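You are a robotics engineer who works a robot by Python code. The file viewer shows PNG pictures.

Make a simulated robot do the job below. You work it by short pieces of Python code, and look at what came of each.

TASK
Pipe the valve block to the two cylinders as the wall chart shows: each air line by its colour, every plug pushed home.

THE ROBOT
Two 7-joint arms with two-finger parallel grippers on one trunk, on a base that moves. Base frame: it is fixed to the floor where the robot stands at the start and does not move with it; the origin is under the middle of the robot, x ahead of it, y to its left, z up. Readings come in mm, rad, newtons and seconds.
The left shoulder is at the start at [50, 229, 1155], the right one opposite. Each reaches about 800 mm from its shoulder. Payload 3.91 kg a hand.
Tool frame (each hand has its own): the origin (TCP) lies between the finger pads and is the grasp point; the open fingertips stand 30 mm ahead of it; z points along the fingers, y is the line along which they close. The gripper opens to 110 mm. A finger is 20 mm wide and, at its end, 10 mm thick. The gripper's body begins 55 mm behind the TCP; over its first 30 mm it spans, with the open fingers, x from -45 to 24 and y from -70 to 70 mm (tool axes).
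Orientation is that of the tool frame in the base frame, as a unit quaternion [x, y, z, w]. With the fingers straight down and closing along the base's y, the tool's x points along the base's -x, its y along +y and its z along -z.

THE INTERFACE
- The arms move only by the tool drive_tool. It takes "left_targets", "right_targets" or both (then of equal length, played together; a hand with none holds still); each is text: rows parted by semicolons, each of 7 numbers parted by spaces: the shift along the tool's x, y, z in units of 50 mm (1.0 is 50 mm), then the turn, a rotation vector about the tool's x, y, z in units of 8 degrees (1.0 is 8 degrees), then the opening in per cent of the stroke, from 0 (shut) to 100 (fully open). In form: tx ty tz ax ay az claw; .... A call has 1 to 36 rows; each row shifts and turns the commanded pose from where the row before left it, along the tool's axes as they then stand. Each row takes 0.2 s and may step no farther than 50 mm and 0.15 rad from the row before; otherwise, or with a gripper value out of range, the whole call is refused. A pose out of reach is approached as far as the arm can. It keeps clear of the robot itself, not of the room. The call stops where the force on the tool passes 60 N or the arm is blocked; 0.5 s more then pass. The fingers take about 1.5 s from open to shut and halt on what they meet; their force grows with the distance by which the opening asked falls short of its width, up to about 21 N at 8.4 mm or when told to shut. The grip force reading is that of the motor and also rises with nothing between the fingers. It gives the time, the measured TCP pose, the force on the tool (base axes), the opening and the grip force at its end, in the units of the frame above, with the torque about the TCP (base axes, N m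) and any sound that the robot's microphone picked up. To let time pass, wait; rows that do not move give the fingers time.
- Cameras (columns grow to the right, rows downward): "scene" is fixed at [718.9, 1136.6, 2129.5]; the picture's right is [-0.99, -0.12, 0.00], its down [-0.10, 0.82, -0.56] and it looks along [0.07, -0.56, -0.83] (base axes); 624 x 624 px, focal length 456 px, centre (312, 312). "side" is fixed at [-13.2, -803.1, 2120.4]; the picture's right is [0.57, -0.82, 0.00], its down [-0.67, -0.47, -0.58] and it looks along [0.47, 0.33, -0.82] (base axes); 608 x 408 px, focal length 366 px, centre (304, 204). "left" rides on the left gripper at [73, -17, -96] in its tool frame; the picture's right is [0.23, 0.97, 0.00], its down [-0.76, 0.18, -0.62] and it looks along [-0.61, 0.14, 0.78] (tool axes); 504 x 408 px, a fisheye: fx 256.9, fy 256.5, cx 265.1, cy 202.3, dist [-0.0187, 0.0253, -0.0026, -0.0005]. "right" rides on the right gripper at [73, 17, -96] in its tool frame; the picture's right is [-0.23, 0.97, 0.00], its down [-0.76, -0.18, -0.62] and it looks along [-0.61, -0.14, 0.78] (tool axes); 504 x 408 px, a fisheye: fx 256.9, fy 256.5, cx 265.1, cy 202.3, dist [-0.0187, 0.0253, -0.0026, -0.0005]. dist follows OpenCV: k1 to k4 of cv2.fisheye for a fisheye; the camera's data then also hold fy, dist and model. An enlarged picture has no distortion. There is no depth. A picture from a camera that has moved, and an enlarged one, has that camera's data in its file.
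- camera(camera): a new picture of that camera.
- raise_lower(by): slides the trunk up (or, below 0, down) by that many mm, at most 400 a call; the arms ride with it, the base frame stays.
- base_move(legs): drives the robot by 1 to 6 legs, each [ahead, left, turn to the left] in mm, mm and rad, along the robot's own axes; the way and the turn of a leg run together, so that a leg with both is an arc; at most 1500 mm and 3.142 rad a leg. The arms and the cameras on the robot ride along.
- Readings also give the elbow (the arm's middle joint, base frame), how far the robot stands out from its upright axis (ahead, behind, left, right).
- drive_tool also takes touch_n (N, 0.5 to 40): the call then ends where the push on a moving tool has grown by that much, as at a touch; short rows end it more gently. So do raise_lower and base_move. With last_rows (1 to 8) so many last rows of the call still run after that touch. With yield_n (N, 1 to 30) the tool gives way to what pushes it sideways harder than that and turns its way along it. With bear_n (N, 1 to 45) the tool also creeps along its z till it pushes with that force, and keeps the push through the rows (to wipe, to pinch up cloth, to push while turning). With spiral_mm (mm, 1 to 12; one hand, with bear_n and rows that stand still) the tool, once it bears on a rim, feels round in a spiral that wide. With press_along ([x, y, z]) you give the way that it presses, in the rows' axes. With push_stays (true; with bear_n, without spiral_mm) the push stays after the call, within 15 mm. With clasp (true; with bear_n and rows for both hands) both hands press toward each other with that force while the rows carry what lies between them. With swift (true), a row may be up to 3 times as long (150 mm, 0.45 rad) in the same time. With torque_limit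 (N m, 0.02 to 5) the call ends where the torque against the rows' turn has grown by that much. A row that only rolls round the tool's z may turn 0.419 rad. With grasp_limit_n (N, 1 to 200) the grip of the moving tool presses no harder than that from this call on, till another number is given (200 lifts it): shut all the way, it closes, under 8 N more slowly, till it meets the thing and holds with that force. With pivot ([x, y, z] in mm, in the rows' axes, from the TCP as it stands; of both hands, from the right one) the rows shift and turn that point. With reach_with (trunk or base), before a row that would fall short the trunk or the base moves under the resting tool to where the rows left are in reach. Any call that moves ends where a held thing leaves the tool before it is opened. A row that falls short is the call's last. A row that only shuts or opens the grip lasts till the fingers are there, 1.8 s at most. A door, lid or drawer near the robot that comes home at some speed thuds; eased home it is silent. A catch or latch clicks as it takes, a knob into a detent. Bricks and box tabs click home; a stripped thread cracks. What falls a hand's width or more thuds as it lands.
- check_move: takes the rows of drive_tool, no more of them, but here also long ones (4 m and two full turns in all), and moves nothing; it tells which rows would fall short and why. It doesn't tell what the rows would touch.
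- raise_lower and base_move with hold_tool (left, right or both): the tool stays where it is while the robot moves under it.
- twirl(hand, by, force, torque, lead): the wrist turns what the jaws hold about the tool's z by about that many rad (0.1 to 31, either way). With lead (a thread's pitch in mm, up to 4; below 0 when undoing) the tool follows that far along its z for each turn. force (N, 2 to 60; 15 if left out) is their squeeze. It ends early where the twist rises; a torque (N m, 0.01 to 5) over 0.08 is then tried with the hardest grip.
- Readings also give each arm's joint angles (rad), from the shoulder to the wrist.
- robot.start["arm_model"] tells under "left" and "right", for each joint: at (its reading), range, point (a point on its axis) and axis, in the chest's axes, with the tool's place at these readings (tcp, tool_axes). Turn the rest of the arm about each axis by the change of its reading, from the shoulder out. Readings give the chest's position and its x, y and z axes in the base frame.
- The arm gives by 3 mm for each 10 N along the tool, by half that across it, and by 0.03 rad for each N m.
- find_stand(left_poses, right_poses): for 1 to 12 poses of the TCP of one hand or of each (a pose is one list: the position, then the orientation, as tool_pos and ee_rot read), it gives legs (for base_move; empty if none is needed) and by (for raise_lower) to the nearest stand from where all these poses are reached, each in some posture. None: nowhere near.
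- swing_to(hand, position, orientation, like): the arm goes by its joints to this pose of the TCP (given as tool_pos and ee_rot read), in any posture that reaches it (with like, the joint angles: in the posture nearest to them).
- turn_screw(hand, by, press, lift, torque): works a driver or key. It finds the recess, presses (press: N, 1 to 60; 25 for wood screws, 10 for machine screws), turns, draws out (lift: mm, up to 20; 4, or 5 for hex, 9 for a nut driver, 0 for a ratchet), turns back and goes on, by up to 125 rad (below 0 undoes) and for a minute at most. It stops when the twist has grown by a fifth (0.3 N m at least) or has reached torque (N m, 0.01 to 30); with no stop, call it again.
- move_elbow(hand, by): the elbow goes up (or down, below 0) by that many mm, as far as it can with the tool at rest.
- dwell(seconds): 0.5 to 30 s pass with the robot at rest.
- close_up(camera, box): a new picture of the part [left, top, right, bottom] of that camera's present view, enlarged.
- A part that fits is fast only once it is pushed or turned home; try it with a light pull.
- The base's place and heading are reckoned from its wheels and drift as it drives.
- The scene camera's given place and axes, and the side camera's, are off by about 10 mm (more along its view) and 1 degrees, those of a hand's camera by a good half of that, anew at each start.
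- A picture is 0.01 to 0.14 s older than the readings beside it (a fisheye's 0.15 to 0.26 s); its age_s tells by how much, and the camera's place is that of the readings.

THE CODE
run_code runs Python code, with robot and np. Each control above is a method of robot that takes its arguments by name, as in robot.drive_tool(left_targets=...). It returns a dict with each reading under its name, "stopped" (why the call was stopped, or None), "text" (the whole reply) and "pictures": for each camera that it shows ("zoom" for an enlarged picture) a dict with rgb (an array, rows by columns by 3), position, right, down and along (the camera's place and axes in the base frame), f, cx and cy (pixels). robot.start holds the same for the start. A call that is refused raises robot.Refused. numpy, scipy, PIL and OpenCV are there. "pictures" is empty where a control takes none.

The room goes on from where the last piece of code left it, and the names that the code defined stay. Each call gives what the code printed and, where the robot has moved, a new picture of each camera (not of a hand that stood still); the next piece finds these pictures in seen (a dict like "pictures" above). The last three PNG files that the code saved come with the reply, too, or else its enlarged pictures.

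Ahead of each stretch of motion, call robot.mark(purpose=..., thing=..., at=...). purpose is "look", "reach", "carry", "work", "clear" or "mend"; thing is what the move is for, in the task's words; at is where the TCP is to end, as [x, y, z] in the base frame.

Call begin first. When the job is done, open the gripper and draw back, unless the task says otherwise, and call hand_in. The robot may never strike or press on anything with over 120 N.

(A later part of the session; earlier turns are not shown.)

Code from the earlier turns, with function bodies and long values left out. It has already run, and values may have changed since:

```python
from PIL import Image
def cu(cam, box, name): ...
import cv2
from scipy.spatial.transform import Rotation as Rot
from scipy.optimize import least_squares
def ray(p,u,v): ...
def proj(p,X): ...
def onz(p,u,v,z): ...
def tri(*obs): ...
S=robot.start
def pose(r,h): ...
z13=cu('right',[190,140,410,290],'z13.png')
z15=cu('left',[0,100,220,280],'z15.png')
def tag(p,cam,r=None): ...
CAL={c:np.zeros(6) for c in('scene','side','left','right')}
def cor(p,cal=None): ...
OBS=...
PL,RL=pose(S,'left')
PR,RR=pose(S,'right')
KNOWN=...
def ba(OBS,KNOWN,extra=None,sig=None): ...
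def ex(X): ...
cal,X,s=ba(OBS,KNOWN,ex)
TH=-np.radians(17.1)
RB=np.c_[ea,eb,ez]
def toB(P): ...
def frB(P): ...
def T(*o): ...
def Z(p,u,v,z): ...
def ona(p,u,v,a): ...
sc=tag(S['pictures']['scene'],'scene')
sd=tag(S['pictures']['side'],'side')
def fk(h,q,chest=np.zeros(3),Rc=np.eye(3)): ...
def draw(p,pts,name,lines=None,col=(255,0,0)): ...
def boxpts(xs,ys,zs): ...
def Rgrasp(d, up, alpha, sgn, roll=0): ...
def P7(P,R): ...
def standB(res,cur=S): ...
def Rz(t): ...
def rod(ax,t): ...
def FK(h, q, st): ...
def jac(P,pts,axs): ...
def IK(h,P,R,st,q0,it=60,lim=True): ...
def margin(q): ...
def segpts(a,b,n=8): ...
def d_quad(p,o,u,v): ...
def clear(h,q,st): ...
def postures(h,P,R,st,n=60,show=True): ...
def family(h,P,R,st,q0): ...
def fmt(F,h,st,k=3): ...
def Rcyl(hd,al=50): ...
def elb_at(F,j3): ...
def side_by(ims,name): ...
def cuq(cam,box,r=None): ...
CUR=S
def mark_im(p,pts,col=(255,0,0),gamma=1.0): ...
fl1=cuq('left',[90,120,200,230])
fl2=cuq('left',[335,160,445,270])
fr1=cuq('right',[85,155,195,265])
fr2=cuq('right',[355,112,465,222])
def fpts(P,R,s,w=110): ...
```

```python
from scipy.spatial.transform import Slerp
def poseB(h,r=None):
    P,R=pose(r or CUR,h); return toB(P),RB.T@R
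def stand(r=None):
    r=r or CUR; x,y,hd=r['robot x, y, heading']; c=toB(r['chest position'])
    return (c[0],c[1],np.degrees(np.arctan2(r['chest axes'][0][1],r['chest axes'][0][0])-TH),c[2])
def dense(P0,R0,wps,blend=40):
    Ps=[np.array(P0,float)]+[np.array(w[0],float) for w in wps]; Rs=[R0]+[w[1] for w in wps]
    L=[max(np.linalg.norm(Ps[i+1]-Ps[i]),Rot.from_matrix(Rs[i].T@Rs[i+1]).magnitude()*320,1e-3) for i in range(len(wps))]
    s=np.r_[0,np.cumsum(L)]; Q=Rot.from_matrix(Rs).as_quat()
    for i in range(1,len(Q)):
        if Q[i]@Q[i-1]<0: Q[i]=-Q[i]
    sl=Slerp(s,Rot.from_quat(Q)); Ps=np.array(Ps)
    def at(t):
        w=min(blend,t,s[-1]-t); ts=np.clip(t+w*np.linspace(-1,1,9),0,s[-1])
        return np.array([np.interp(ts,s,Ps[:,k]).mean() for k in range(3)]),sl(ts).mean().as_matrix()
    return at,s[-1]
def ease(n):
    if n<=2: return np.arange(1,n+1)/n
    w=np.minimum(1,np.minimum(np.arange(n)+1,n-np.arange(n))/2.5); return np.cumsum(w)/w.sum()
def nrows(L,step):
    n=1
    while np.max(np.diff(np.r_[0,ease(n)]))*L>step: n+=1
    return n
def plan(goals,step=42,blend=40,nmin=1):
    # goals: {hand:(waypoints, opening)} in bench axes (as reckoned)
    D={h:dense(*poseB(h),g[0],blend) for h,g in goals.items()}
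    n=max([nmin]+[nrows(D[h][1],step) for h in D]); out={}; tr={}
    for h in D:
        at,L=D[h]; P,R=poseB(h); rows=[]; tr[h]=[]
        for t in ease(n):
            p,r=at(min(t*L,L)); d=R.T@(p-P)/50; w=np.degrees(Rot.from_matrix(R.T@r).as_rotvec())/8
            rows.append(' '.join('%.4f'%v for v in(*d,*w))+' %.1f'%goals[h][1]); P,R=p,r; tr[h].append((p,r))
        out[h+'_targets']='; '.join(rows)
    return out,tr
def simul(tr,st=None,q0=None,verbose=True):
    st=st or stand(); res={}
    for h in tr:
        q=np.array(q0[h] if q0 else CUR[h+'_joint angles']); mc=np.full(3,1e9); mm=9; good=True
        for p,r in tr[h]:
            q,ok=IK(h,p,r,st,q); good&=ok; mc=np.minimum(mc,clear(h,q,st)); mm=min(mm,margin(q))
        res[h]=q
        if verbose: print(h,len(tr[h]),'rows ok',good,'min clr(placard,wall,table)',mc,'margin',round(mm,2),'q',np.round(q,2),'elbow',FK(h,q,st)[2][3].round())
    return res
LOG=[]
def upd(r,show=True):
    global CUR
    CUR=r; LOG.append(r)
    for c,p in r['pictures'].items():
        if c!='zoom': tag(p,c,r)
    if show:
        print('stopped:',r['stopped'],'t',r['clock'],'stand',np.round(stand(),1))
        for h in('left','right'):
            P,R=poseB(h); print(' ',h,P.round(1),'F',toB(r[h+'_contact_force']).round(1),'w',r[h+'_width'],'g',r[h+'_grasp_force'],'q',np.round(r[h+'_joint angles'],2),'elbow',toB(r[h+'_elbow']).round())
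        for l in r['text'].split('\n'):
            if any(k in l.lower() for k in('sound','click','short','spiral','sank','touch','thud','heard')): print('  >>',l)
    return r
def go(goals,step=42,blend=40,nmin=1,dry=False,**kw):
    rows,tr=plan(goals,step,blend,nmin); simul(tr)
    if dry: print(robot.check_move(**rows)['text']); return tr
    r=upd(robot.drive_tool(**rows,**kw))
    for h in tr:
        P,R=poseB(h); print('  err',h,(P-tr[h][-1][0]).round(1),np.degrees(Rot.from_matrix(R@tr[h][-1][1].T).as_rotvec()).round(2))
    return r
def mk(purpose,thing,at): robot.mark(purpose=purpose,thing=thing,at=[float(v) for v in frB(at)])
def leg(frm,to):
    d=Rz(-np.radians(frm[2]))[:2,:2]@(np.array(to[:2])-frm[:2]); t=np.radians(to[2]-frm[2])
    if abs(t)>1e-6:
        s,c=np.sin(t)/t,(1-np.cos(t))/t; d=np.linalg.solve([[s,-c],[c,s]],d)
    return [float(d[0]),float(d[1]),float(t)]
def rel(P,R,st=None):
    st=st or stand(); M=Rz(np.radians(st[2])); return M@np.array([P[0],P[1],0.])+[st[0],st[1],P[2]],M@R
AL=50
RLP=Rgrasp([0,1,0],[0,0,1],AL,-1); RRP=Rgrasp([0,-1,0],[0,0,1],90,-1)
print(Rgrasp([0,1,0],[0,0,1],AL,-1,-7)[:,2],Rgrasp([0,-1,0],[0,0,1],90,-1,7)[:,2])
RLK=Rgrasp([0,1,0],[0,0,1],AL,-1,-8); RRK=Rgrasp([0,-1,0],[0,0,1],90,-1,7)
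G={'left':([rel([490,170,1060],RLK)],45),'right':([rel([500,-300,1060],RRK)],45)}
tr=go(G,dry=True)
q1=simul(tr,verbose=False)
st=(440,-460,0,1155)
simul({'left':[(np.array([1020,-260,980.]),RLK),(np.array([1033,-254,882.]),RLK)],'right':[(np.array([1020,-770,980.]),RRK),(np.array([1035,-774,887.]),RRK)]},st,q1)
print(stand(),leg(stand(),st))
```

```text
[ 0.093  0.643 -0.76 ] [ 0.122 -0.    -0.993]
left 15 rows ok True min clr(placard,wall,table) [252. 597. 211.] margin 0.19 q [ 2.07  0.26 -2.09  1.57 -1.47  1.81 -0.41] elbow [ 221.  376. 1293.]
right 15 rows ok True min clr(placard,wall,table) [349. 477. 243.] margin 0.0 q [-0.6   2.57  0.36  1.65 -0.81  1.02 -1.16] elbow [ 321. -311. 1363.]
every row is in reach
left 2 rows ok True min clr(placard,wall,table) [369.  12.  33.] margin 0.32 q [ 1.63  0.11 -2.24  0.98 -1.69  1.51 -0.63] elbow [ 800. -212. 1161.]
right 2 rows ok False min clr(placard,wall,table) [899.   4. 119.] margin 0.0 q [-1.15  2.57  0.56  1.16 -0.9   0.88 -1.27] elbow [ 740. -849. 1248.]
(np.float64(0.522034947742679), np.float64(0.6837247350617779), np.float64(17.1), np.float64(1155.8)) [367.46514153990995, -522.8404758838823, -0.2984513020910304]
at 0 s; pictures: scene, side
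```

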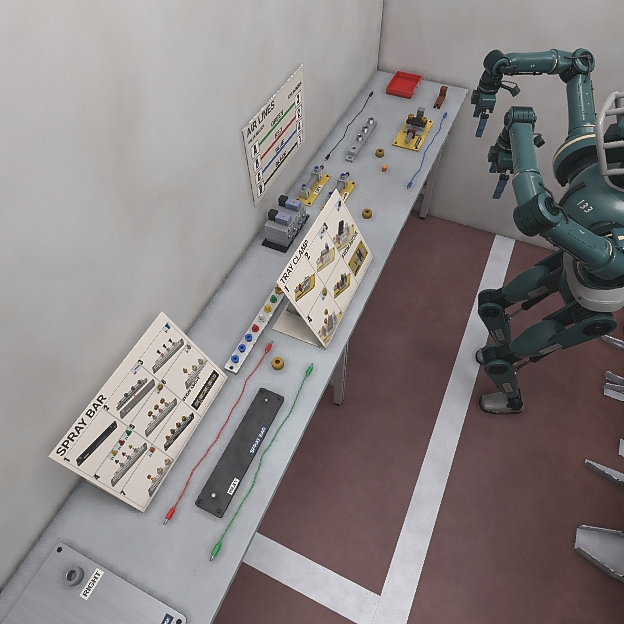

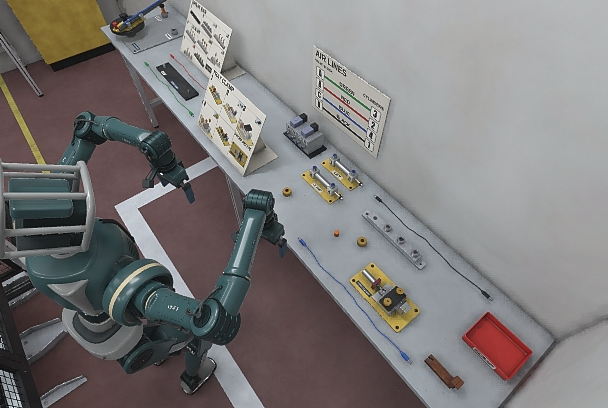

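```python
PRr,RRr=rel([500,-300,1060],RRK)
F=family('right',PRr,RRr,stand(),[1.6,0.5,-1.9,1.4,-1.3,1.5,-1.2])
ql=elb_at(F,-1.9); print(ql,FK('right',ql,stand())[2][3])
q0=np.array(CUR['right_joint angles'])
for t in np.linspace(0,1,6):
    q=q0+(ql-q0)*t; print(FK('right',q,stand())[0].round(),clear('right',q,stand()))
mk('reach','black air line, right plug',PRr)
p7=P7(PRr,RRr)
r=upd(robot.swing_to(hand='right',position=[float(v) for v in p7[:3]],orientation=[float(v) for v in p7[3:]],like=[float(v) for v in ql]))
mk('reach','black air line, left plug',G['left'][0][0][0])
r=go({'left':G['left']})
print(r['stands out'])
```

```text
[ 1.991  0.955 -1.853  1.654 -1.404  1.521 -0.9  ] [ 358.978 -381.726 1230.112]
[ 470. -270. 1169.] [549. 514. 243.]
[ 472. -338. 1126.] [604. 471. 243.]
[ 489. -327. 1063.] [584. 462. 240.]
[ 517. -257. 1026.] [503. 486. 202.]
[ 541. -178. 1027.] [414. 491. 211.]
[ 567. -139. 1060.] [349. 477. 243.]
stopped: None t 4.3 stand [   0.5    0.5   17.1 1154.4]
  left [ 349.8   50.6 1192.2] F [ 0.8  0.8 -0.2] w 110.3 g 0.0 q [ 2.1   0.09 -1.42  1.51 -1.05  1.78 -1.62] elbow [ 234.  320. 1314.]
  right [ 566.1 -139.1 1058.4] F [ 0.3 -0.3  0.5] w 110.0 g 0.1 q [ 1.94  0.96 -1.78  1.65 -1.43  1.56 -0.9 ] elbow [ 363. -384. 1219.]
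left 15 rows ok True min clr(placard,wall,table) [252. 597. 211.] margin 0.19 q [ 2.08  0.26 -2.1   1.57 -1.47  1.81 -0.42] elbow [ 220.  375. 1294.]
stopped: None t 7.6 stand [   0.1   -0.5   17.1 1155.8]
  left [ 418.8  306.3 1062.1] F [ 0.6 -0.3 -0.1] w 49.9 g 0.0 q [ 2.12  0.24 -2.15  1.57 -1.43  1.77 -0.42] elbow [ 214.  370. 1303.]
  right [ 566.5 -139.3 1058.8] F [-0.2  1.3 -0.1] w 110.0 g 0.1 q [ 1.94  0.96 -1.78  1.65 -1.44  1.56 -0.9 ] elbow [ 359. -384. 1222.]
  err left [-0.1 -1.   2.1] [-0.07  0.09 -0.12]
[570.0, 295.0, 356.0, 538.0]
at 8 s; pictures: scene, right, left, side
```

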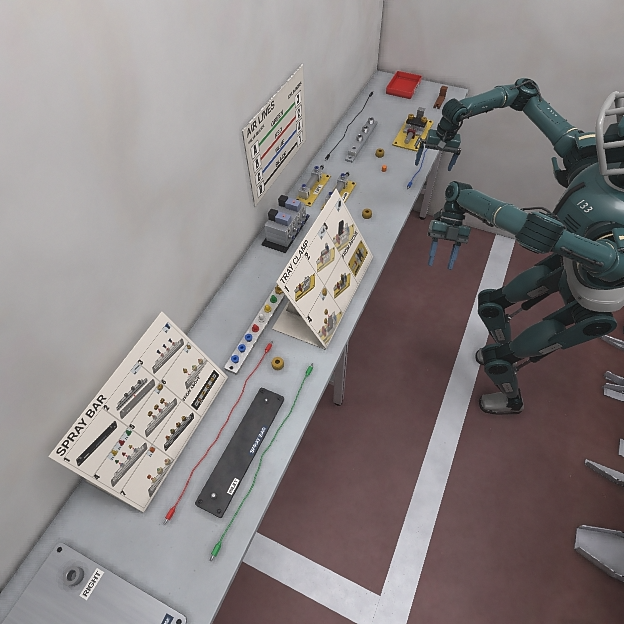

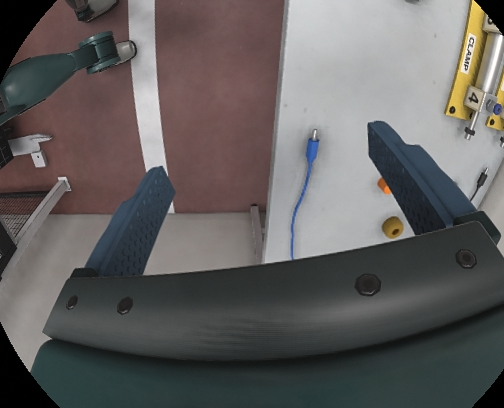

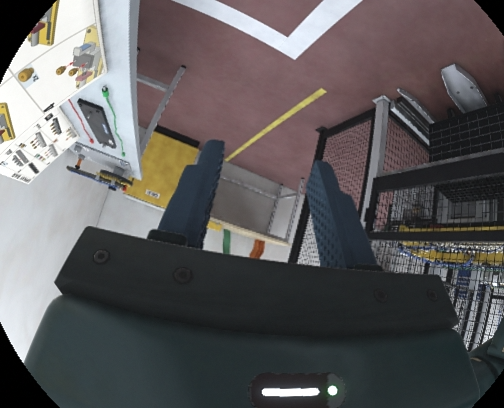

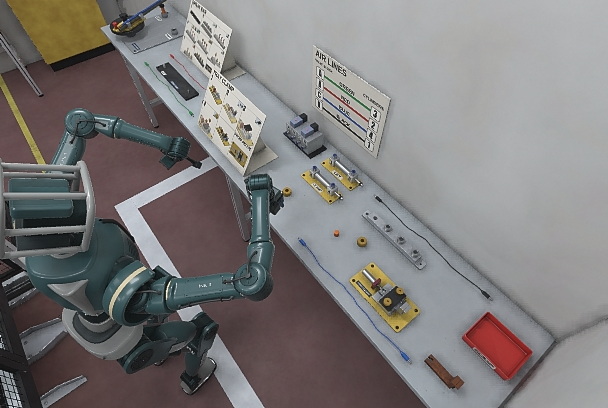

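```python
def look(cam,Xb,half=25,r=None):
    r=r or CUR
    full=r['pictures'].get(cam) if cam in r['pictures'] else None
    if full is None or cam in('scene','side'): full={'scene':sc,'side':sd}.get(cam) or tag(robot.camera(camera=cam)['pictures'][cam],cam,r)
    u=proj(cor(full),frB(Xb)); H,W=full['rgb'].shape[:2]
    l=int(np.clip(u[0]-half,0,W-2*half)); t=int(np.clip(u[1]-half,0,H-2*half))
    return cuq(cam,[l,t,l+2*half,t+2*half],r)
C1=CUR
c1=cuq('right',[270,100,370,200]); c2=cuq('right',[404,70,504,200]); c3=cuq('right',[350,160,440,250])
side_by([mark_im(c,list(X.values())) for c in(c1,c2,c3)],'a.png')
c4=cuq('left',[50,60,150,170]); c5=cuq('left',[170,125,260,215]); c6=cuq('left',[285,145,375,235])
P,R=pose(CUR,'left')
side_by([mark_im(c4,list(X.values())),mark_im(c5,fpts(P,R,-1,CUR['left_width']),gamma=.6),mark_im(c6,fpts(P,R,1,CUR['left_width']),gamma=.6)],'b.png')
r=robot.dwell(seconds=0.5) if False else None
print(CUR['text'])
```

```text
clock: 7.6
left_tool_pos: [490.3, 169.6, 1062.1]
left_ee_rot: [0.679, -0.647, -0.195, -0.287]
left_contact_force: [0.5, -0.5, -0.1]
left_ft_torque: [0.07, 0.0, 0.0]
left_width: 49.9
left_grasp_force: 0.0
left_joint angles: [2.119, 0.244, -2.149, 1.573, -1.429, 1.772, -0.424]
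left_elbow: [313.3, 290.3, 1303.2]
right_tool_pos: [500.5, -299.7, 1058.8]
right_ee_rot: [0.706, 0.706, 0.042, 0.044]
right_contact_force: [0.2, 1.3, -0.1]
right_ft_torque: [0.01, 0.03, 0.01]
right_width: 110.0
right_grasp_force: 0.1
right_joint angles: [1.936, 0.956, -1.777, 1.649, -1.435, 1.559, -0.895]
right_elbow: [230.0, -472.4, 1221.5]
left joints allow a turn about the tool's z of: [2.443, -3.491]
trunk travel left (down, up): [-375.0, 128.0]
robot x, y, heading: [1.8, 2.5, -0.002]
stands out: [570.0, 295.0, 356.0, 538.0]
chest position: [0.0, -0.5, 1155.8]
chest axes: [[1.0, 0.0, 0.0], [0.0, 1.0, 0.0], [0.0, 0.0, 1.0]]
at 8 s; pictures: a.png, b.png
```

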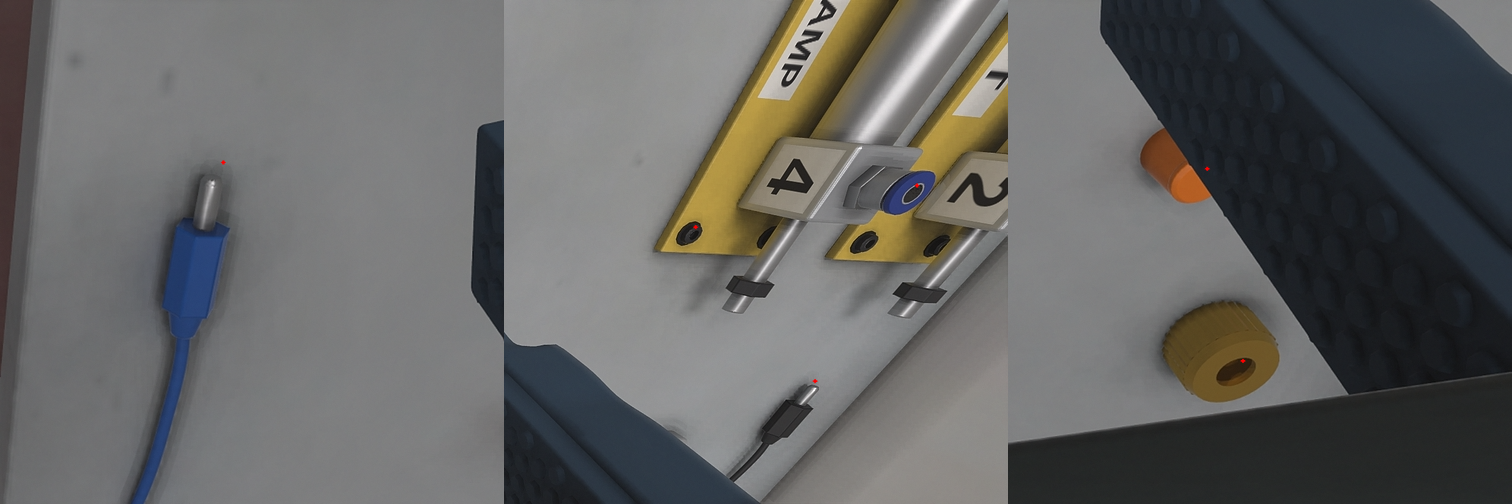

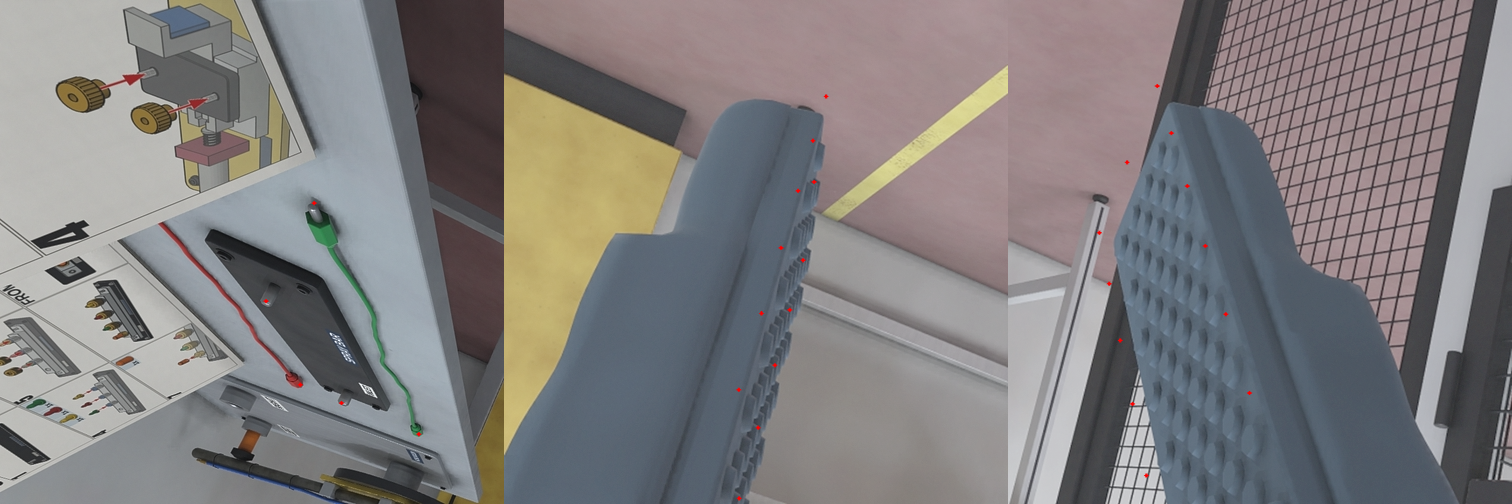

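```python
OBS['blue1'].append((c1,212,175)); OBS['p4'].append((c2,912-504,193)); OBS['scr'].append((c2,691-504,235)); OBS['black1'].append((c2,813-504,385)); OBS['nut2'].append((c3,1237-1008,369))
OBS['green1'].append((c4,313,204)); OBS['pin1'].append((c4,267,301)); OBS['pin2'].append((c4,342,403))
cal,X,s=ba(OBS,KNOWN,ex); CAL.update(cal)
for c in cal: print(c,cal[c][:3],np.degrees(cal[c][3:]))
for n in('p1','D','black1','black2','blue1'): print(n,toB(X[n]))
st=(440,-420,0,1155)
mk('reach','black air line',rel([490,170,1060],RLK,st)[0])
r=upd(robot.base_move(legs=[leg(stand(),st)]))
print(r['robot x, y, heading'],r['stands out'])
```

```text
scene [ 16.857  -7.428 -19.409] [-0.418 -1.22   0.783]
side [  3.397   7.232 -10.31 ] [ 0.086  0.008 -0.283]
left [-0.403  0.245 -0.531] [ 0.098 -0.391  0.361]
right [-8.34  -1.39   9.488] [ 0.303 -0.439 -0.049]
p1 [1018.147   26.316  920.542]
D [939.653 161.477 904.486]
black1 [1032.389 -214.365  865.948]
black2 [1033.927 -800.761  866.041]
blue1 [ 653.166 -181.102  865.902]
stopped: None t 12.5 stand [ 438.4 -416.7   -0.4 1155.5]
  left [ 929.2 -249.1 1061.5] F [-0.   0.1  0. ] w 49.9 g 0.1 q [ 2.12  0.25 -2.15  1.57 -1.43  1.77 -0.43] elbow [ 755. -130. 1306.]
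  right [ 936.7 -719.  1059.9] F [ 0.2 -0.4  0.1] w 110.0 g 0.0 q [ 1.94  0.96 -1.78  1.65 -1.44  1.56 -0.9 ] elbow [ 666. -891. 1223.]
[297.5, -525.3, -0.304] [570.0, 295.0, 357.0, 537.0]
at 12 s; pictures: scene, right, left, side
```

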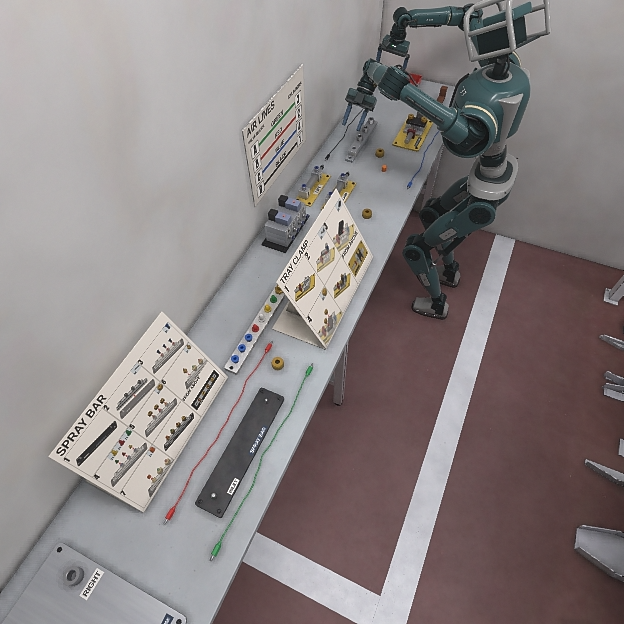

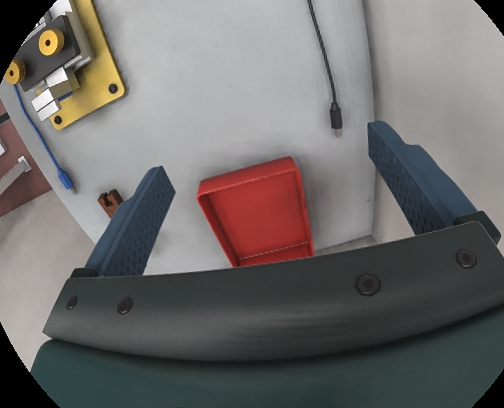

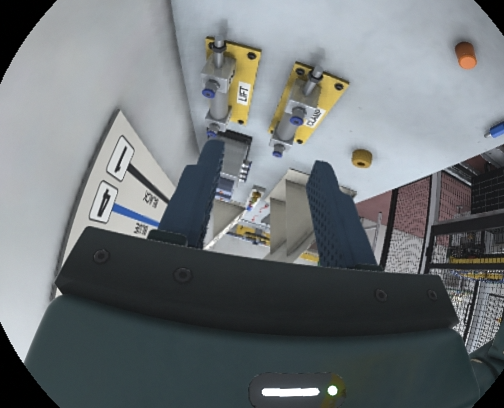

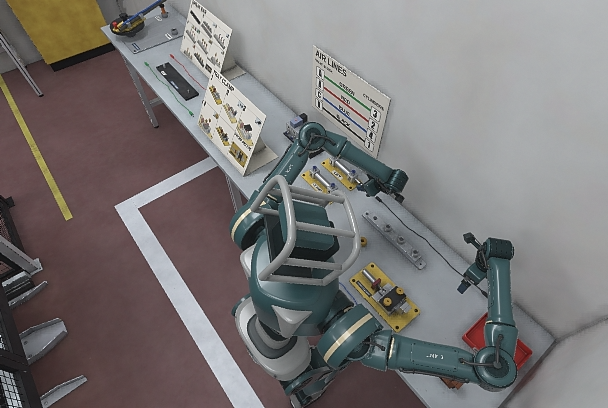

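```python
SID=1
def tag(p,cam,r=None):
    p['cam']=cam
    if cam in('left','right'):
        p['tool']=pose(r,cam); p['sid']=SID; p['rid']=(cam,r['clock']); p['base']=np.array([*r['chest position'][:2],0.])
    return p
for c in('left','right'): tag(CUR['pictures'][c],c,CUR)
DR={0:np.zeros(3),1:np.zeros(3)}; DRB={1:np.array([*CUR['chest position'][:2],0.])}; DRB[0]=np.zeros(3)
PN={}
def cor(p,cal=None,dr=None,pn=None):
    c=(cal or CAL)[p['cam']]; q=dict(p)
    dR=Rot.from_rotvec(c[3:]).as_matrix(); pos=np.array(p['position'],float)
    if 'tool' in p:
        P,R=p['tool']; dR=R@dR@R.T; pos=pos+R@c[:3]
        n=(pn if pn is not None else PN).get(p.get('rid'))
        if n is not None:
            M=Rot.from_rotvec(n[3:]).as_matrix(); pos=P+M@(pos-P)+n[:3]; dR=M@dR
        sid=p.get('sid',0); d=(dr or DR)[sid]; M=Rz(d[2]); pos=DRB[sid]+M@(pos-DRB[sid])+[d[0],d[1],0]; dR=M@dR
    else: pos=pos+c[:3]
    q['position']=pos
    for k in('right','down','along'): q[k]=dR@np.array(p[k])
    return q
def w2r(Xb,sid=None):
    # true bench coords -> reckoned bench coords
    sid=SID if sid is None else sid; d=DR[sid]
    return toB(DRB[sid]+Rz(-d[2])@(frB(Xb)-DRB[sid]-[d[0],d[1],0]))
def r2w(Xb,sid=None):
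    sid=SID if sid is None else sid; d=DR[sid]
    return toB(DRB[sid]+Rz(d[2])@(frB(Xb)-DRB[sid])+[d[0],d[1],0])
d1=cuq('left',[185,25,285,125]); d2=cuq('left',[255,55,385,185]); d3=cuq('left',[404,30,504,150])
side_by([mark_im(c,list(X.values())) for c in(d1,d2,d3)],'a.png')
d4=cuq('right',[295,75,385,165]); d5=cuq('right',[20,70,150,200]); d6=cuq('left',[205,115,285,195])
side_by([mark_im(c,list(X.values())) for c in(d4,d5,d6)],'b.png')
```

```text
Traceback (most recent call last):
  File "code20", line 8, in <module>
    for c in('left','right'): tag(CUR['pictures'][c],c,CUR)
                                  ~~~~~~~~~~~~~~~^^^
KeyError: 'left'
at 12 s; pictures: none, as the robot has not moved
```

```python
DR={0:np.zeros(3),1:np.zeros(3)}; DRB={1:np.array([*CUR['chest position'][:2],0.])}; DRB[0]=np.zeros(3)
PN={}
def cor(p,cal=None,dr=None,pn=None):
    c=(cal or CAL)[p['cam']]; q=dict(p)
    dR=Rot.from_rotvec(c[3:]).as_matrix(); pos=np.array(p['position'],float)
    if 'tool' in p:
        P,R=p['tool']; dR=R@dR@R.T; pos=pos+R@c[:3]
        n=(pn if pn is not None else PN).get(p.get('rid'))
        if n is not None:
            M=Rot.from_rotvec(n[3:]).as_matrix(); pos=P+M@(pos-P)+n[:3]; dR=M@dR
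        sid=p.get('sid',0); d=(dr or DR)[sid]; M=Rz(d[2]); pos=DRB[sid]+M@(pos-DRB[sid])+[d[0],d[1],0]; dR=M@dR
    else: pos=pos+c[:3]
    q['position']=pos
    for k in('right','down','along'): q[k]=dR@np.array(p[k])
    return q
def w2r(Xb,sid=None):
    sid=SID if sid is None else sid; d=DR[sid]
    return toB(DRB[sid]+Rz(-d[2])@(frB(Xb)-DRB[sid]-[d[0],d[1],0]))
def r2w(Xb,sid=None):
    sid=SID if sid is None else sid; d=DR[sid]
    return toB(DRB[sid]+Rz(d[2])@(frB(Xb)-DRB[sid])+[d[0],d[1],0])
def look(cam,Xb,half=40):
    full={'scene':sc,'side':sd}.get(cam) or tag(robot.camera(camera=cam)['pictures'][cam],cam,CUR)
    u=proj(cor(full),frB(Xb)); H,W=full['rgb'].shape[:2]
    l=int(np.clip(u[0]-half,0,W-2*half)); t=int(np.clip(u[1]-half,0,H-2*half))
    return cuq(cam,[l,t,l+2*half,t+2*half])
d1=cuq('left',[185,25,285,125]); d2=cuq('left',[255,55,385,185]); d3=cuq('left',[404,30,504,150])
side_by([mark_im(c,list(X.values())) for c in(d1,d2,d3)],'a.png')
d4=cuq('right',[295,75,385,165]); d5=cuq('right',[20,70,150,200]); d6=cuq('left',[205,115,285,195])
side_by([mark_im(c,list(X.values())) for c in(d4,d5,d6)],'b.png')
print({k:v for k,v in seen['left'].items() if k!='rgb'}); print(d1['position'],d1['tool'])
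print(d1['tool'][1].T@(d1['position']-d1['tool'][0]), z15['tool'][1].T@(z15['position']-z15['tool'][0]),c4['tool'][1].T@(c4['position']-c4['tool'][0]))
print(d4['tool'][1].T@(d4['position']-d4['tool'][0]), z13['tool'][1].T@(z13['position']-z13['tool'][0]),c1['tool'][1].T@(c1['position']-c1['tool'][0]))
```

```text
{'position': array([ 790.6, -626. , 1090.4]), 'right': array([-0.952,  0.122, -0.28 ]), 'down': array([-0.239,  0.273,  0.932]), 'along': array([ 0.19 ,  0.954, -0.23 ]), 'f': 256.9, 'cx': 265.1, 'cy': 202.3, 'fy': 256.5, 'dist': array([-0.019,  0.025, -0.003, -0.001]), 'model': 'fisheye', 'age_s': 0.174}
[ 790.6 -626.  1090.4] (array([ 814.9, -511.3, 1061.5]), array([[-0.15 , -0.943,  0.297],
       [-0.759,  0.303,  0.577],
       [-0.634, -0.139, -0.761]]))
[ 72.374 -15.824 -95.36 ] [ 72.734 -16.755 -97.1  ] [ 72.299 -16.11  -95.071]
[ 74.463  16.762 -94.459] [ 73.109  17.2   -95.546] [ 72.727  16.549 -95.906]
at 12 s; pictures: a.png, b.png
```

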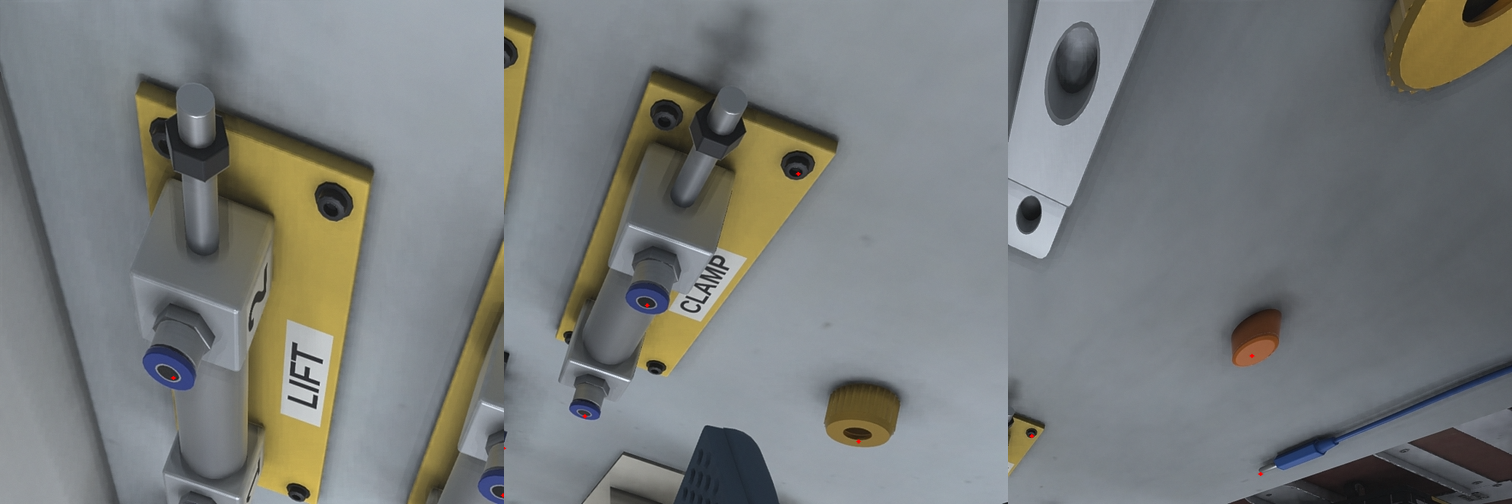

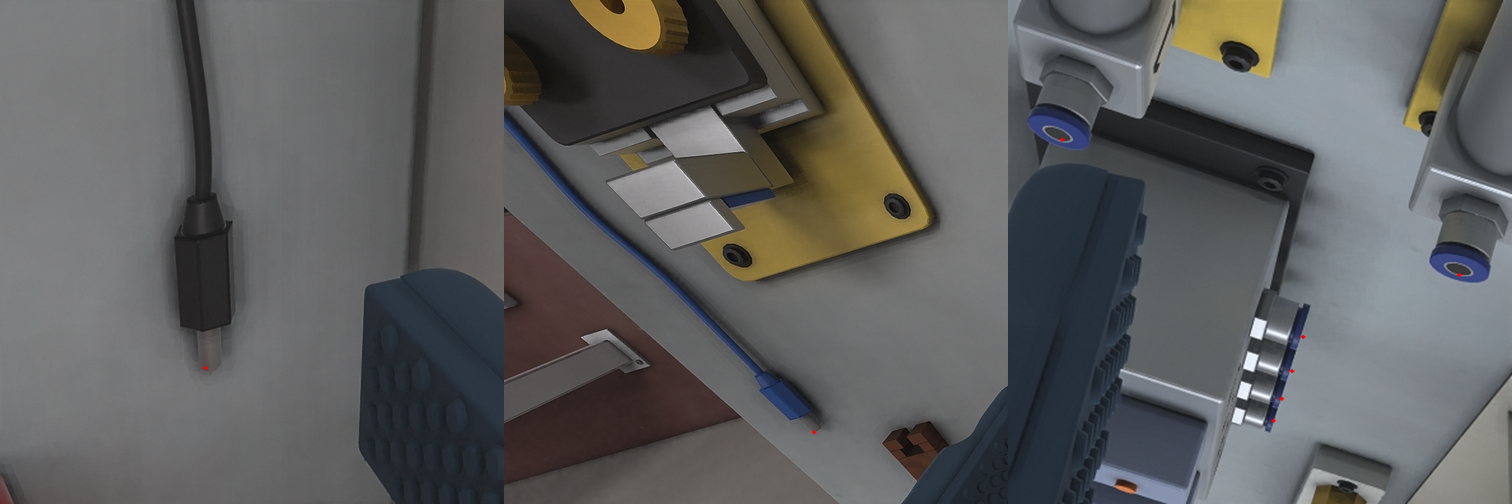

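```python
OBS['p2'].append((d1,169,371)); OBS['p4'].append((d2,647-504,302)); OBS['scr'].append((d2,797-504,171)); OBS['nut1'].append((d2,858-504,433))
OBS['cap'].append((d3,1255-1008,351)); OBS['blue1'].append((d3,1260-1008,470))
OBS['black2'].append((d4,210,369)); OBS['blue2'].append((d5,816-504,428)); OBS['p1'].append((d6,1058-1008,133)); OBS['p3'].append((d6,1459-1008,269))
OBS['D'].append((d6,1302-1008,328))
def ba(OBS,KNOWN,extra=None):
    names=list(OBS); cams=list(CAL); sids=[k for k in DR if k]
    x0=np.concatenate([CAL[c] for c in cams]+[DR[k] for k in sids]+[X[n] if n in X else tri(*[(cor(p),u,v) for p,u,v in OBS[n]])[0] for n in names])
    o=24+3*len(sids)
    def un(x):
        dr={k:x[24+3*i:27+3*i] for i,k in enumerate(sids)}; dr[0]=np.zeros(3)
        return {c:x[6*i:6*i+6] for i,c in enumerate(cams)},dr,{n:x[o+3*i:o+3+3*i] for i,n in enumerate(names)}
    memo={}
    def f(x):
        cal,dr,Xs=un(x); r=[]; key=x[:o].tobytes()
        if key not in memo:
            if len(memo)>3: memo.clear()
            memo[key]={}
        cache=memo[key]
        def cc(p):
            if id(p) not in cache: cache[id(p)]=cor(p,cal,dr)
            return cache[id(p)]
        for n in names:
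            for p,u,v in OBS[n]: r+=list((proj(cc(p),Xs[n])-[u,v])/p.get('sig',1.5))
        for Xk,(p,u,v) in KNOWN: r+=list((proj(cc(p),Xk)-[u,v])/p.get('ksig',5))
        for c in cams:
            s=(12,0.0175) if c in('scene','side') else (6,0.01)
            r+=list(cal[c][:3]/s[0])+list(cal[c][3:]/s[1])
        for k in sids: r+=list(dr[k]/[20,20,0.03])
        if extra: r+=list(extra(Xs,cal,dr))
        return np.array(r)
    s=least_squares(f,x0,x_scale='jac',loss='soft_l1',f_scale=2,max_nfev=25)
    return (*un(s.x),s)
def ex(Xs,cal,dr):
    z=[Xs[n][2] for n in('blue1','blue2','black1','black2','green1','green2','red2')]
    zp=[Xs[n][2] for n in('p1','p2','p3','p4')]; zv=[Xs[n][2] for n in 'ABCD']
    r=list((np.array(z)-np.mean(z))/1.0)+list((np.array(zp)-np.mean(zp))/0.2)+list((np.array(zv)-np.mean(zv))/0.2)
    # finger features, in tool axes
    for p,u,v,s,w,nm in FING:
        q=cor(p,cal,{k:np.zeros(3) for k in DR}); P,R=toolof(p); Fx=FP[nm]
        r+=list((proj(q,P+R@[Fx[0],s*(w/2+Fx[1]),Fx[2]])-[u,v])/6)
    return r
FING=[]; FP={}
def camrel(h):
    s=-1 if h=='left' else 1; c=np.array([73.03,s*17.06,-96.]); al=np.array([0,0,-2.])-c; al/=np.linalg.norm(al)
    ri=np.array([-s*17.06,73.03,0])/75; return c,np.c_[ri,np.cross(al,ri),al]
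def toolof(p): return p['tool']
def refit(show=()):
    cal,dr,Xs,s=ba(OBS,KNOWN,ex); CAL.update(cal); DR.update(dr); X.update(Xs)
    for c in cal: print(c,cal[c][:3].round(1),np.degrees(cal[c][3:]).round(2))
    print('drift',{k:(dr[k][:2].round(1).tolist(),round(float(np.degrees(dr[k][2])),2)) for k in dr if k>=SID-1})
    for n in show: print(n,toB(X[n]).round(1),'reck',w2r(toB(X[n])).round(1))
    for n in OBS:
        for i,(p,u,v) in enumerate(OBS[n]):
            e=proj(cor(p),X[n])-[u,v]
            if np.linalg.norm(e)>3: print('  res',n,i,p['cam'],e.round(1))
refit(['p1','p2','p3','p4','A','D','black1','black2','blue1'])
def exact(h):
    p=robot.camera(camera=h)['pictures'][h]; c,M=camrel(h); Rc=np.c_[p['right'],p['down'],p['along']]
    R=Rot.from_matrix(Rc@M.T).as_matrix(); return toB(p['position']-R@c),RB.T@R
for h in('left','right'):
    a=exact(h);b=poseB(h); print(h,a[0],b[0],np.degrees(Rot.from_matrix(a[1]@b[1].T).as_rotvec()))
print('wall foot',Z(d4,414,200,859),Z(d4,425,20,859),Z(d1,50,250,859))
print('black2 body',[Z(d4,u,v,866) for u,v in((208,325),(203,228),(203,199))])
```

```text
scene [ 14.5  -8.6 -21.9] [-0.46 -1.25  0.81]
side [ 5.   7.2 -9.2] [ 0.07  0.11 -0.26]
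left [-0.6 -1.8  0.5] [-0.17 -0.59  0.57]
right [-9.5 -2.1  9.2] [ 0.3  -0.28 -0.13]
drift {1: ([-2.4, -0.1], 0.08), 0: ([0.0, 0.0], 0.0)}
p1 [1017.1   25.7  920.7] reck [1020.    25.6  920.7]
p2 [1017.2  -94.7  920.7] reck [1019.9  -94.7  920.7]
p3 [902.1  25.6 920.8] reck [905.   25.7 920.8]
p4 [902.4 -94.3 920.8] reck [905.1 -94.2 920.8]
A [939.4 280.8 904.1] reck [942.6 280.9 904.1]
D [938.4 160.4 904.1] reck [941.5 160.5 904.1]
black1 [1031.4 -214.1  865.9] reck [1033.9 -214.2  865.9]
black2 [1033.  -801.6  866. ] reck [1034.7 -801.7  866. ]
blue1 [ 652.8 -181.5  865.8] reck [ 655.3 -181.   865.8]
left [ 928.059 -248.169 1061.18 ] [ 929.219 -249.084 1061.5  ] [-0.036 -0.018 -0.017]
right [ 936.673 -717.815 1058.477] [ 936.739 -719.048 1059.9  ] [-0.107  0.1    0.156]
wall foot [1090.323 -773.657  859.   ] [1090.062 -731.678  859.   ] [1088.086  -46.951  859.   ]
black2 body [array([1033.014, -789.026,  866.   ]), array([1032.902, -763.244,  866.   ]), array([1033.241, -756.158,  866.   ])]
at 12 s; pictures: none, as the robot has not moved
```

```python
def poseB(h,r=None):
    if r is None: return exact(h)
    P,R=pose(r,h); return toB(P),RB.T@R
RLK=Rgrasp([0,1,0],[0,0,1],AL,-1,-4); RRK=Rgrasp([0,-1,0],[0,0,1],90,-1,4)
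GL=np.array([5.5,0,24.5]); GR=np.array([0,0,24.5])   # plug-body centre in tool axes
cL=w2r(toB(X['black1']))+[0,-26,0]; cR=w2r(toB(X['black2']))+[0,26,0]
print('low corner below plug axis',(RLK@(np.array([10,0,30])-GL)))
PLh=cL-RLK@GL+[-3.5,-10,50]; PRh=cR-RRK@GR+[-3.5,0,50]
G={'left':([(PLh+[-25,0,35],RLK),(PLh,RLK)],30),'right':([(PRh+[-25,0,35],RRK),(PRh,RRK)],30)}
mk('reach','black air line plugs',PLh)
r=go(G,step=30,nmin=9)
print(r['stands out'])
```

```text
low corner below plug axis [ 0.496  0.088 -7.088]
left 9 rows ok True min clr(placard,wall,table) [341.  13.  88.] margin 0.25 q [ 1.72 -0.01 -2.25  0.89 -1.53  1.63 -0.72] elbow [ 798. -209. 1189.]
right 9 rows ok True min clr(placard,wall,table) [852.  14. 133.] margin 0.46 q [ 1.65  0.74 -1.83  1.07 -1.44  1.36 -1.27] elbow [ 726. -843. 1171.]
stopped: None t 14.6 stand [ 438.7 -417.1   -0.4 1155.5]
  left [1030.5 -261.4  938.6] F [ 0.3 -0.4  0.2] w 32.9 g 0.0 q [ 1.71 -0.02 -2.24  0.86 -1.54  1.65 -0.73] elbow [ 800. -213. 1186.]
  right [1028.2 -777.4  939.4] F [ 0.1  0.1 -0.6] w 32.6 g 0.1 q [ 1.64  0.75 -1.8   1.07 -1.46  1.37 -1.27] elbow [ 723. -845. 1168.]
  err left [1.7 0.3 0.5] [0.3  0.08 0.26]
  err right [-1.3 -1.7 -1.1] [-0.01  0.   -0.36]
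[646.0, 295.0, 295.0, 490.0]
at 15 s; pictures: scene, right, left, side
```

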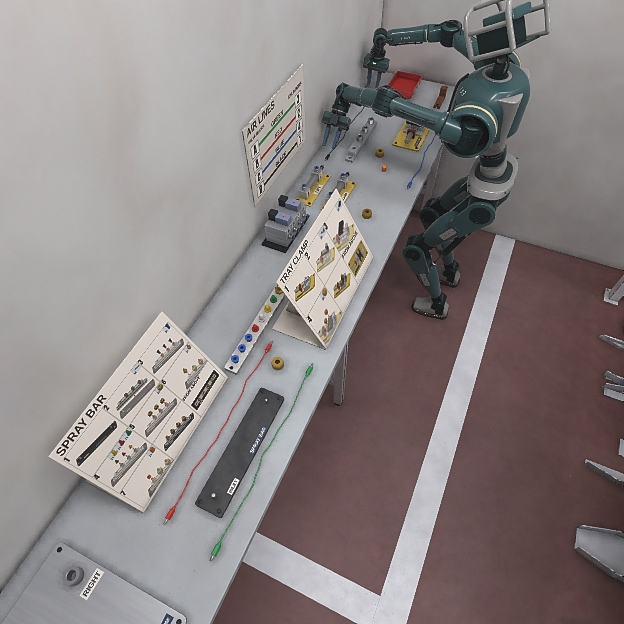

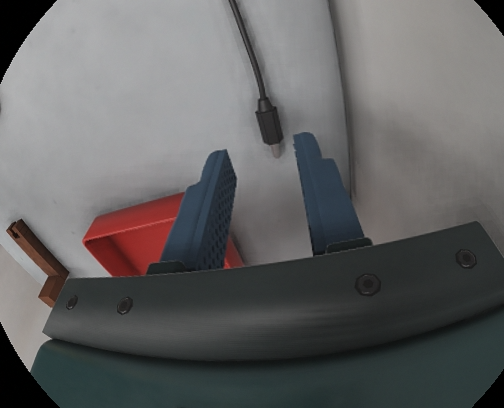

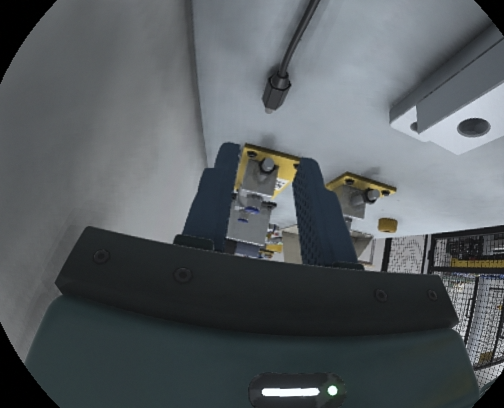

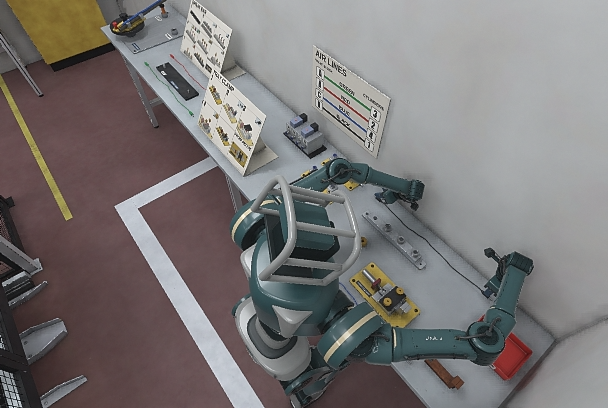

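```python
def plug_lines(c,d,up,roll=0,AF=14.0):
    # c body centre, d axis to tip; bench axes
    d=np.array(d,float)/np.linalg.norm(d); up=np.array(up,float); up=up-d*(up@d); up/=np.linalg.norm(up); s=np.cross(up,d); L=[]
    Rr=AF/2/np.cos(np.pi/6); hexp=lambda t:[c+d*t+Rr*(s*np.cos(a)+up*np.sin(a)) for a in np.radians(np.arange(7)*60+roll)]
    circ=lambda t,r:[c+d*t+r*(s*np.cos(a)+up*np.sin(a)) for a in np.radians(np.arange(25)*15)]
    h1,h2=hexp(13),hexp(-13); L+=[h1,h2]+[[h1[i],h2[i]] for i in range(6)]+[circ(26,3),circ(13,3),circ(-21,3.2)]
    return L
def ring(c,n,r):
    n=np.array(n,float); s=np.cross(n,[0.3,0.5,0.8]); s/=np.linalg.norm(s); t=np.cross(n,s)
    return [c+r*(s*np.cos(a)+t*np.sin(a)) for a in np.radians(np.arange(25)*15)]
def over(p,L=(),gamma=0.6,k=1.5,col=(255,60,60)):
    im=(255*(p['rgb']/255.)**gamma).astype(np.uint8); im=cv2.resize(im,None,fx=k,fy=k,interpolation=cv2.INTER_CUBIC); q=cor(p); o=im.copy()
    for l in L:
        uv=np.array([(proj(q,frB(x))+0.5)*k-0.5 for x in l]); cv2.polylines(o,[np.round(uv*16).astype(np.int32)],False,col,1,cv2.LINE_AA,4)
    return cv2.addWeighted(im,0.35,o,0.65,0)
cLw=toB(X['black1'])+[0,-26,0]; cRw=toB(X['black2'])+[0,26,0]
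e1=look('left',cLw,42); e2=look('right',cRw,42)
side_by([over(e1),over(e2)],'a.png')
side_by([over(e1,plug_lines(cLw,[0,1,0],[0,0,1])),over(e2,plug_lines(cRw,[0,-1,0],[0,0,1]))],'b.png')
e3=cuq('left',[215,135,305,225]); e4=cuq('left',[325,160,405,240])
side_by([mark_im(c,list(X.values())) for c in(e3,e4)],'c.png')
```

```text
at 15 s; pictures: a.png, b.png, c.png
```

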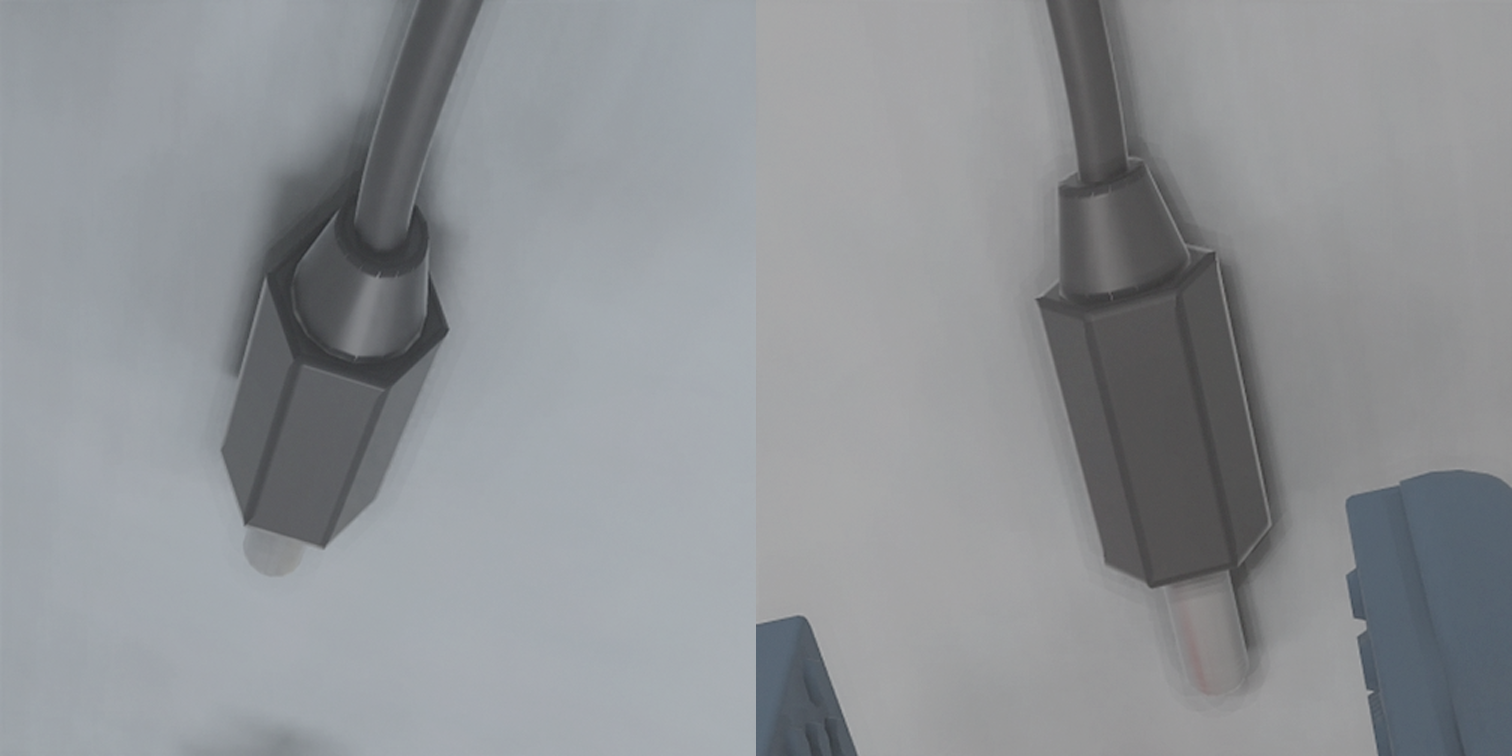

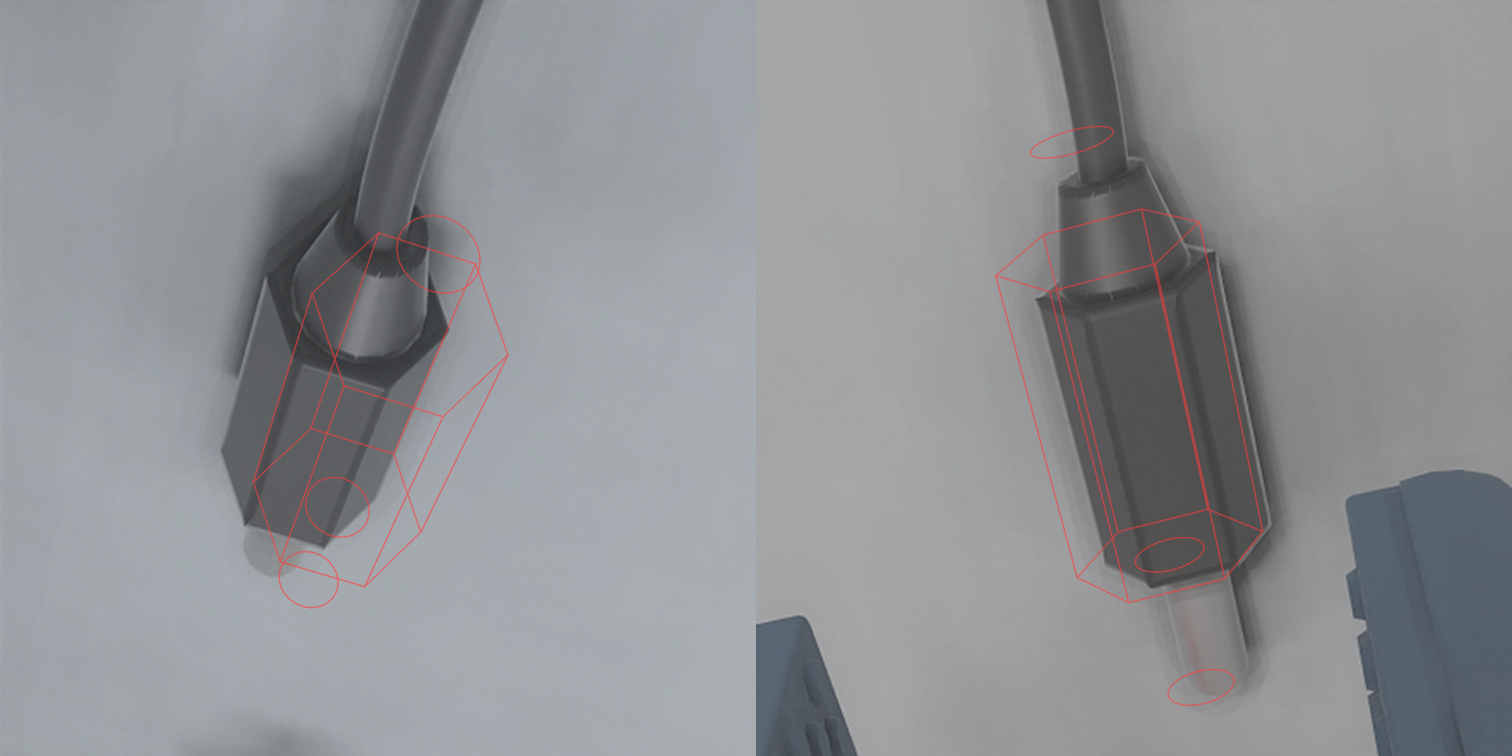

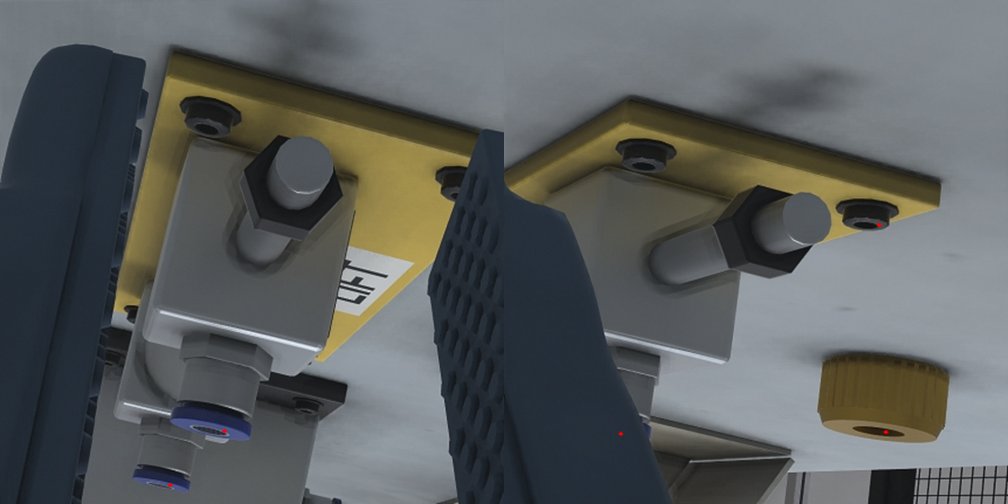

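```python
f1=cuq('left',[195,125,285,215]); f2=cuq('left',[270,140,360,230]); f3=cuq('right',[180,135,270,225]); f4=cuq('right',[260,115,350,205])
side_by([over(f1,k=1),over(f2,k=1)],'a.png'); side_by([over(f3,k=1,gamma=.5),over(f4,k=1,gamma=.5)],'b.png')
print(CUR['left_width'],CUR['right_width'])
```

```text
32.9 32.6
at 15 s; pictures: a.png, b.png
```

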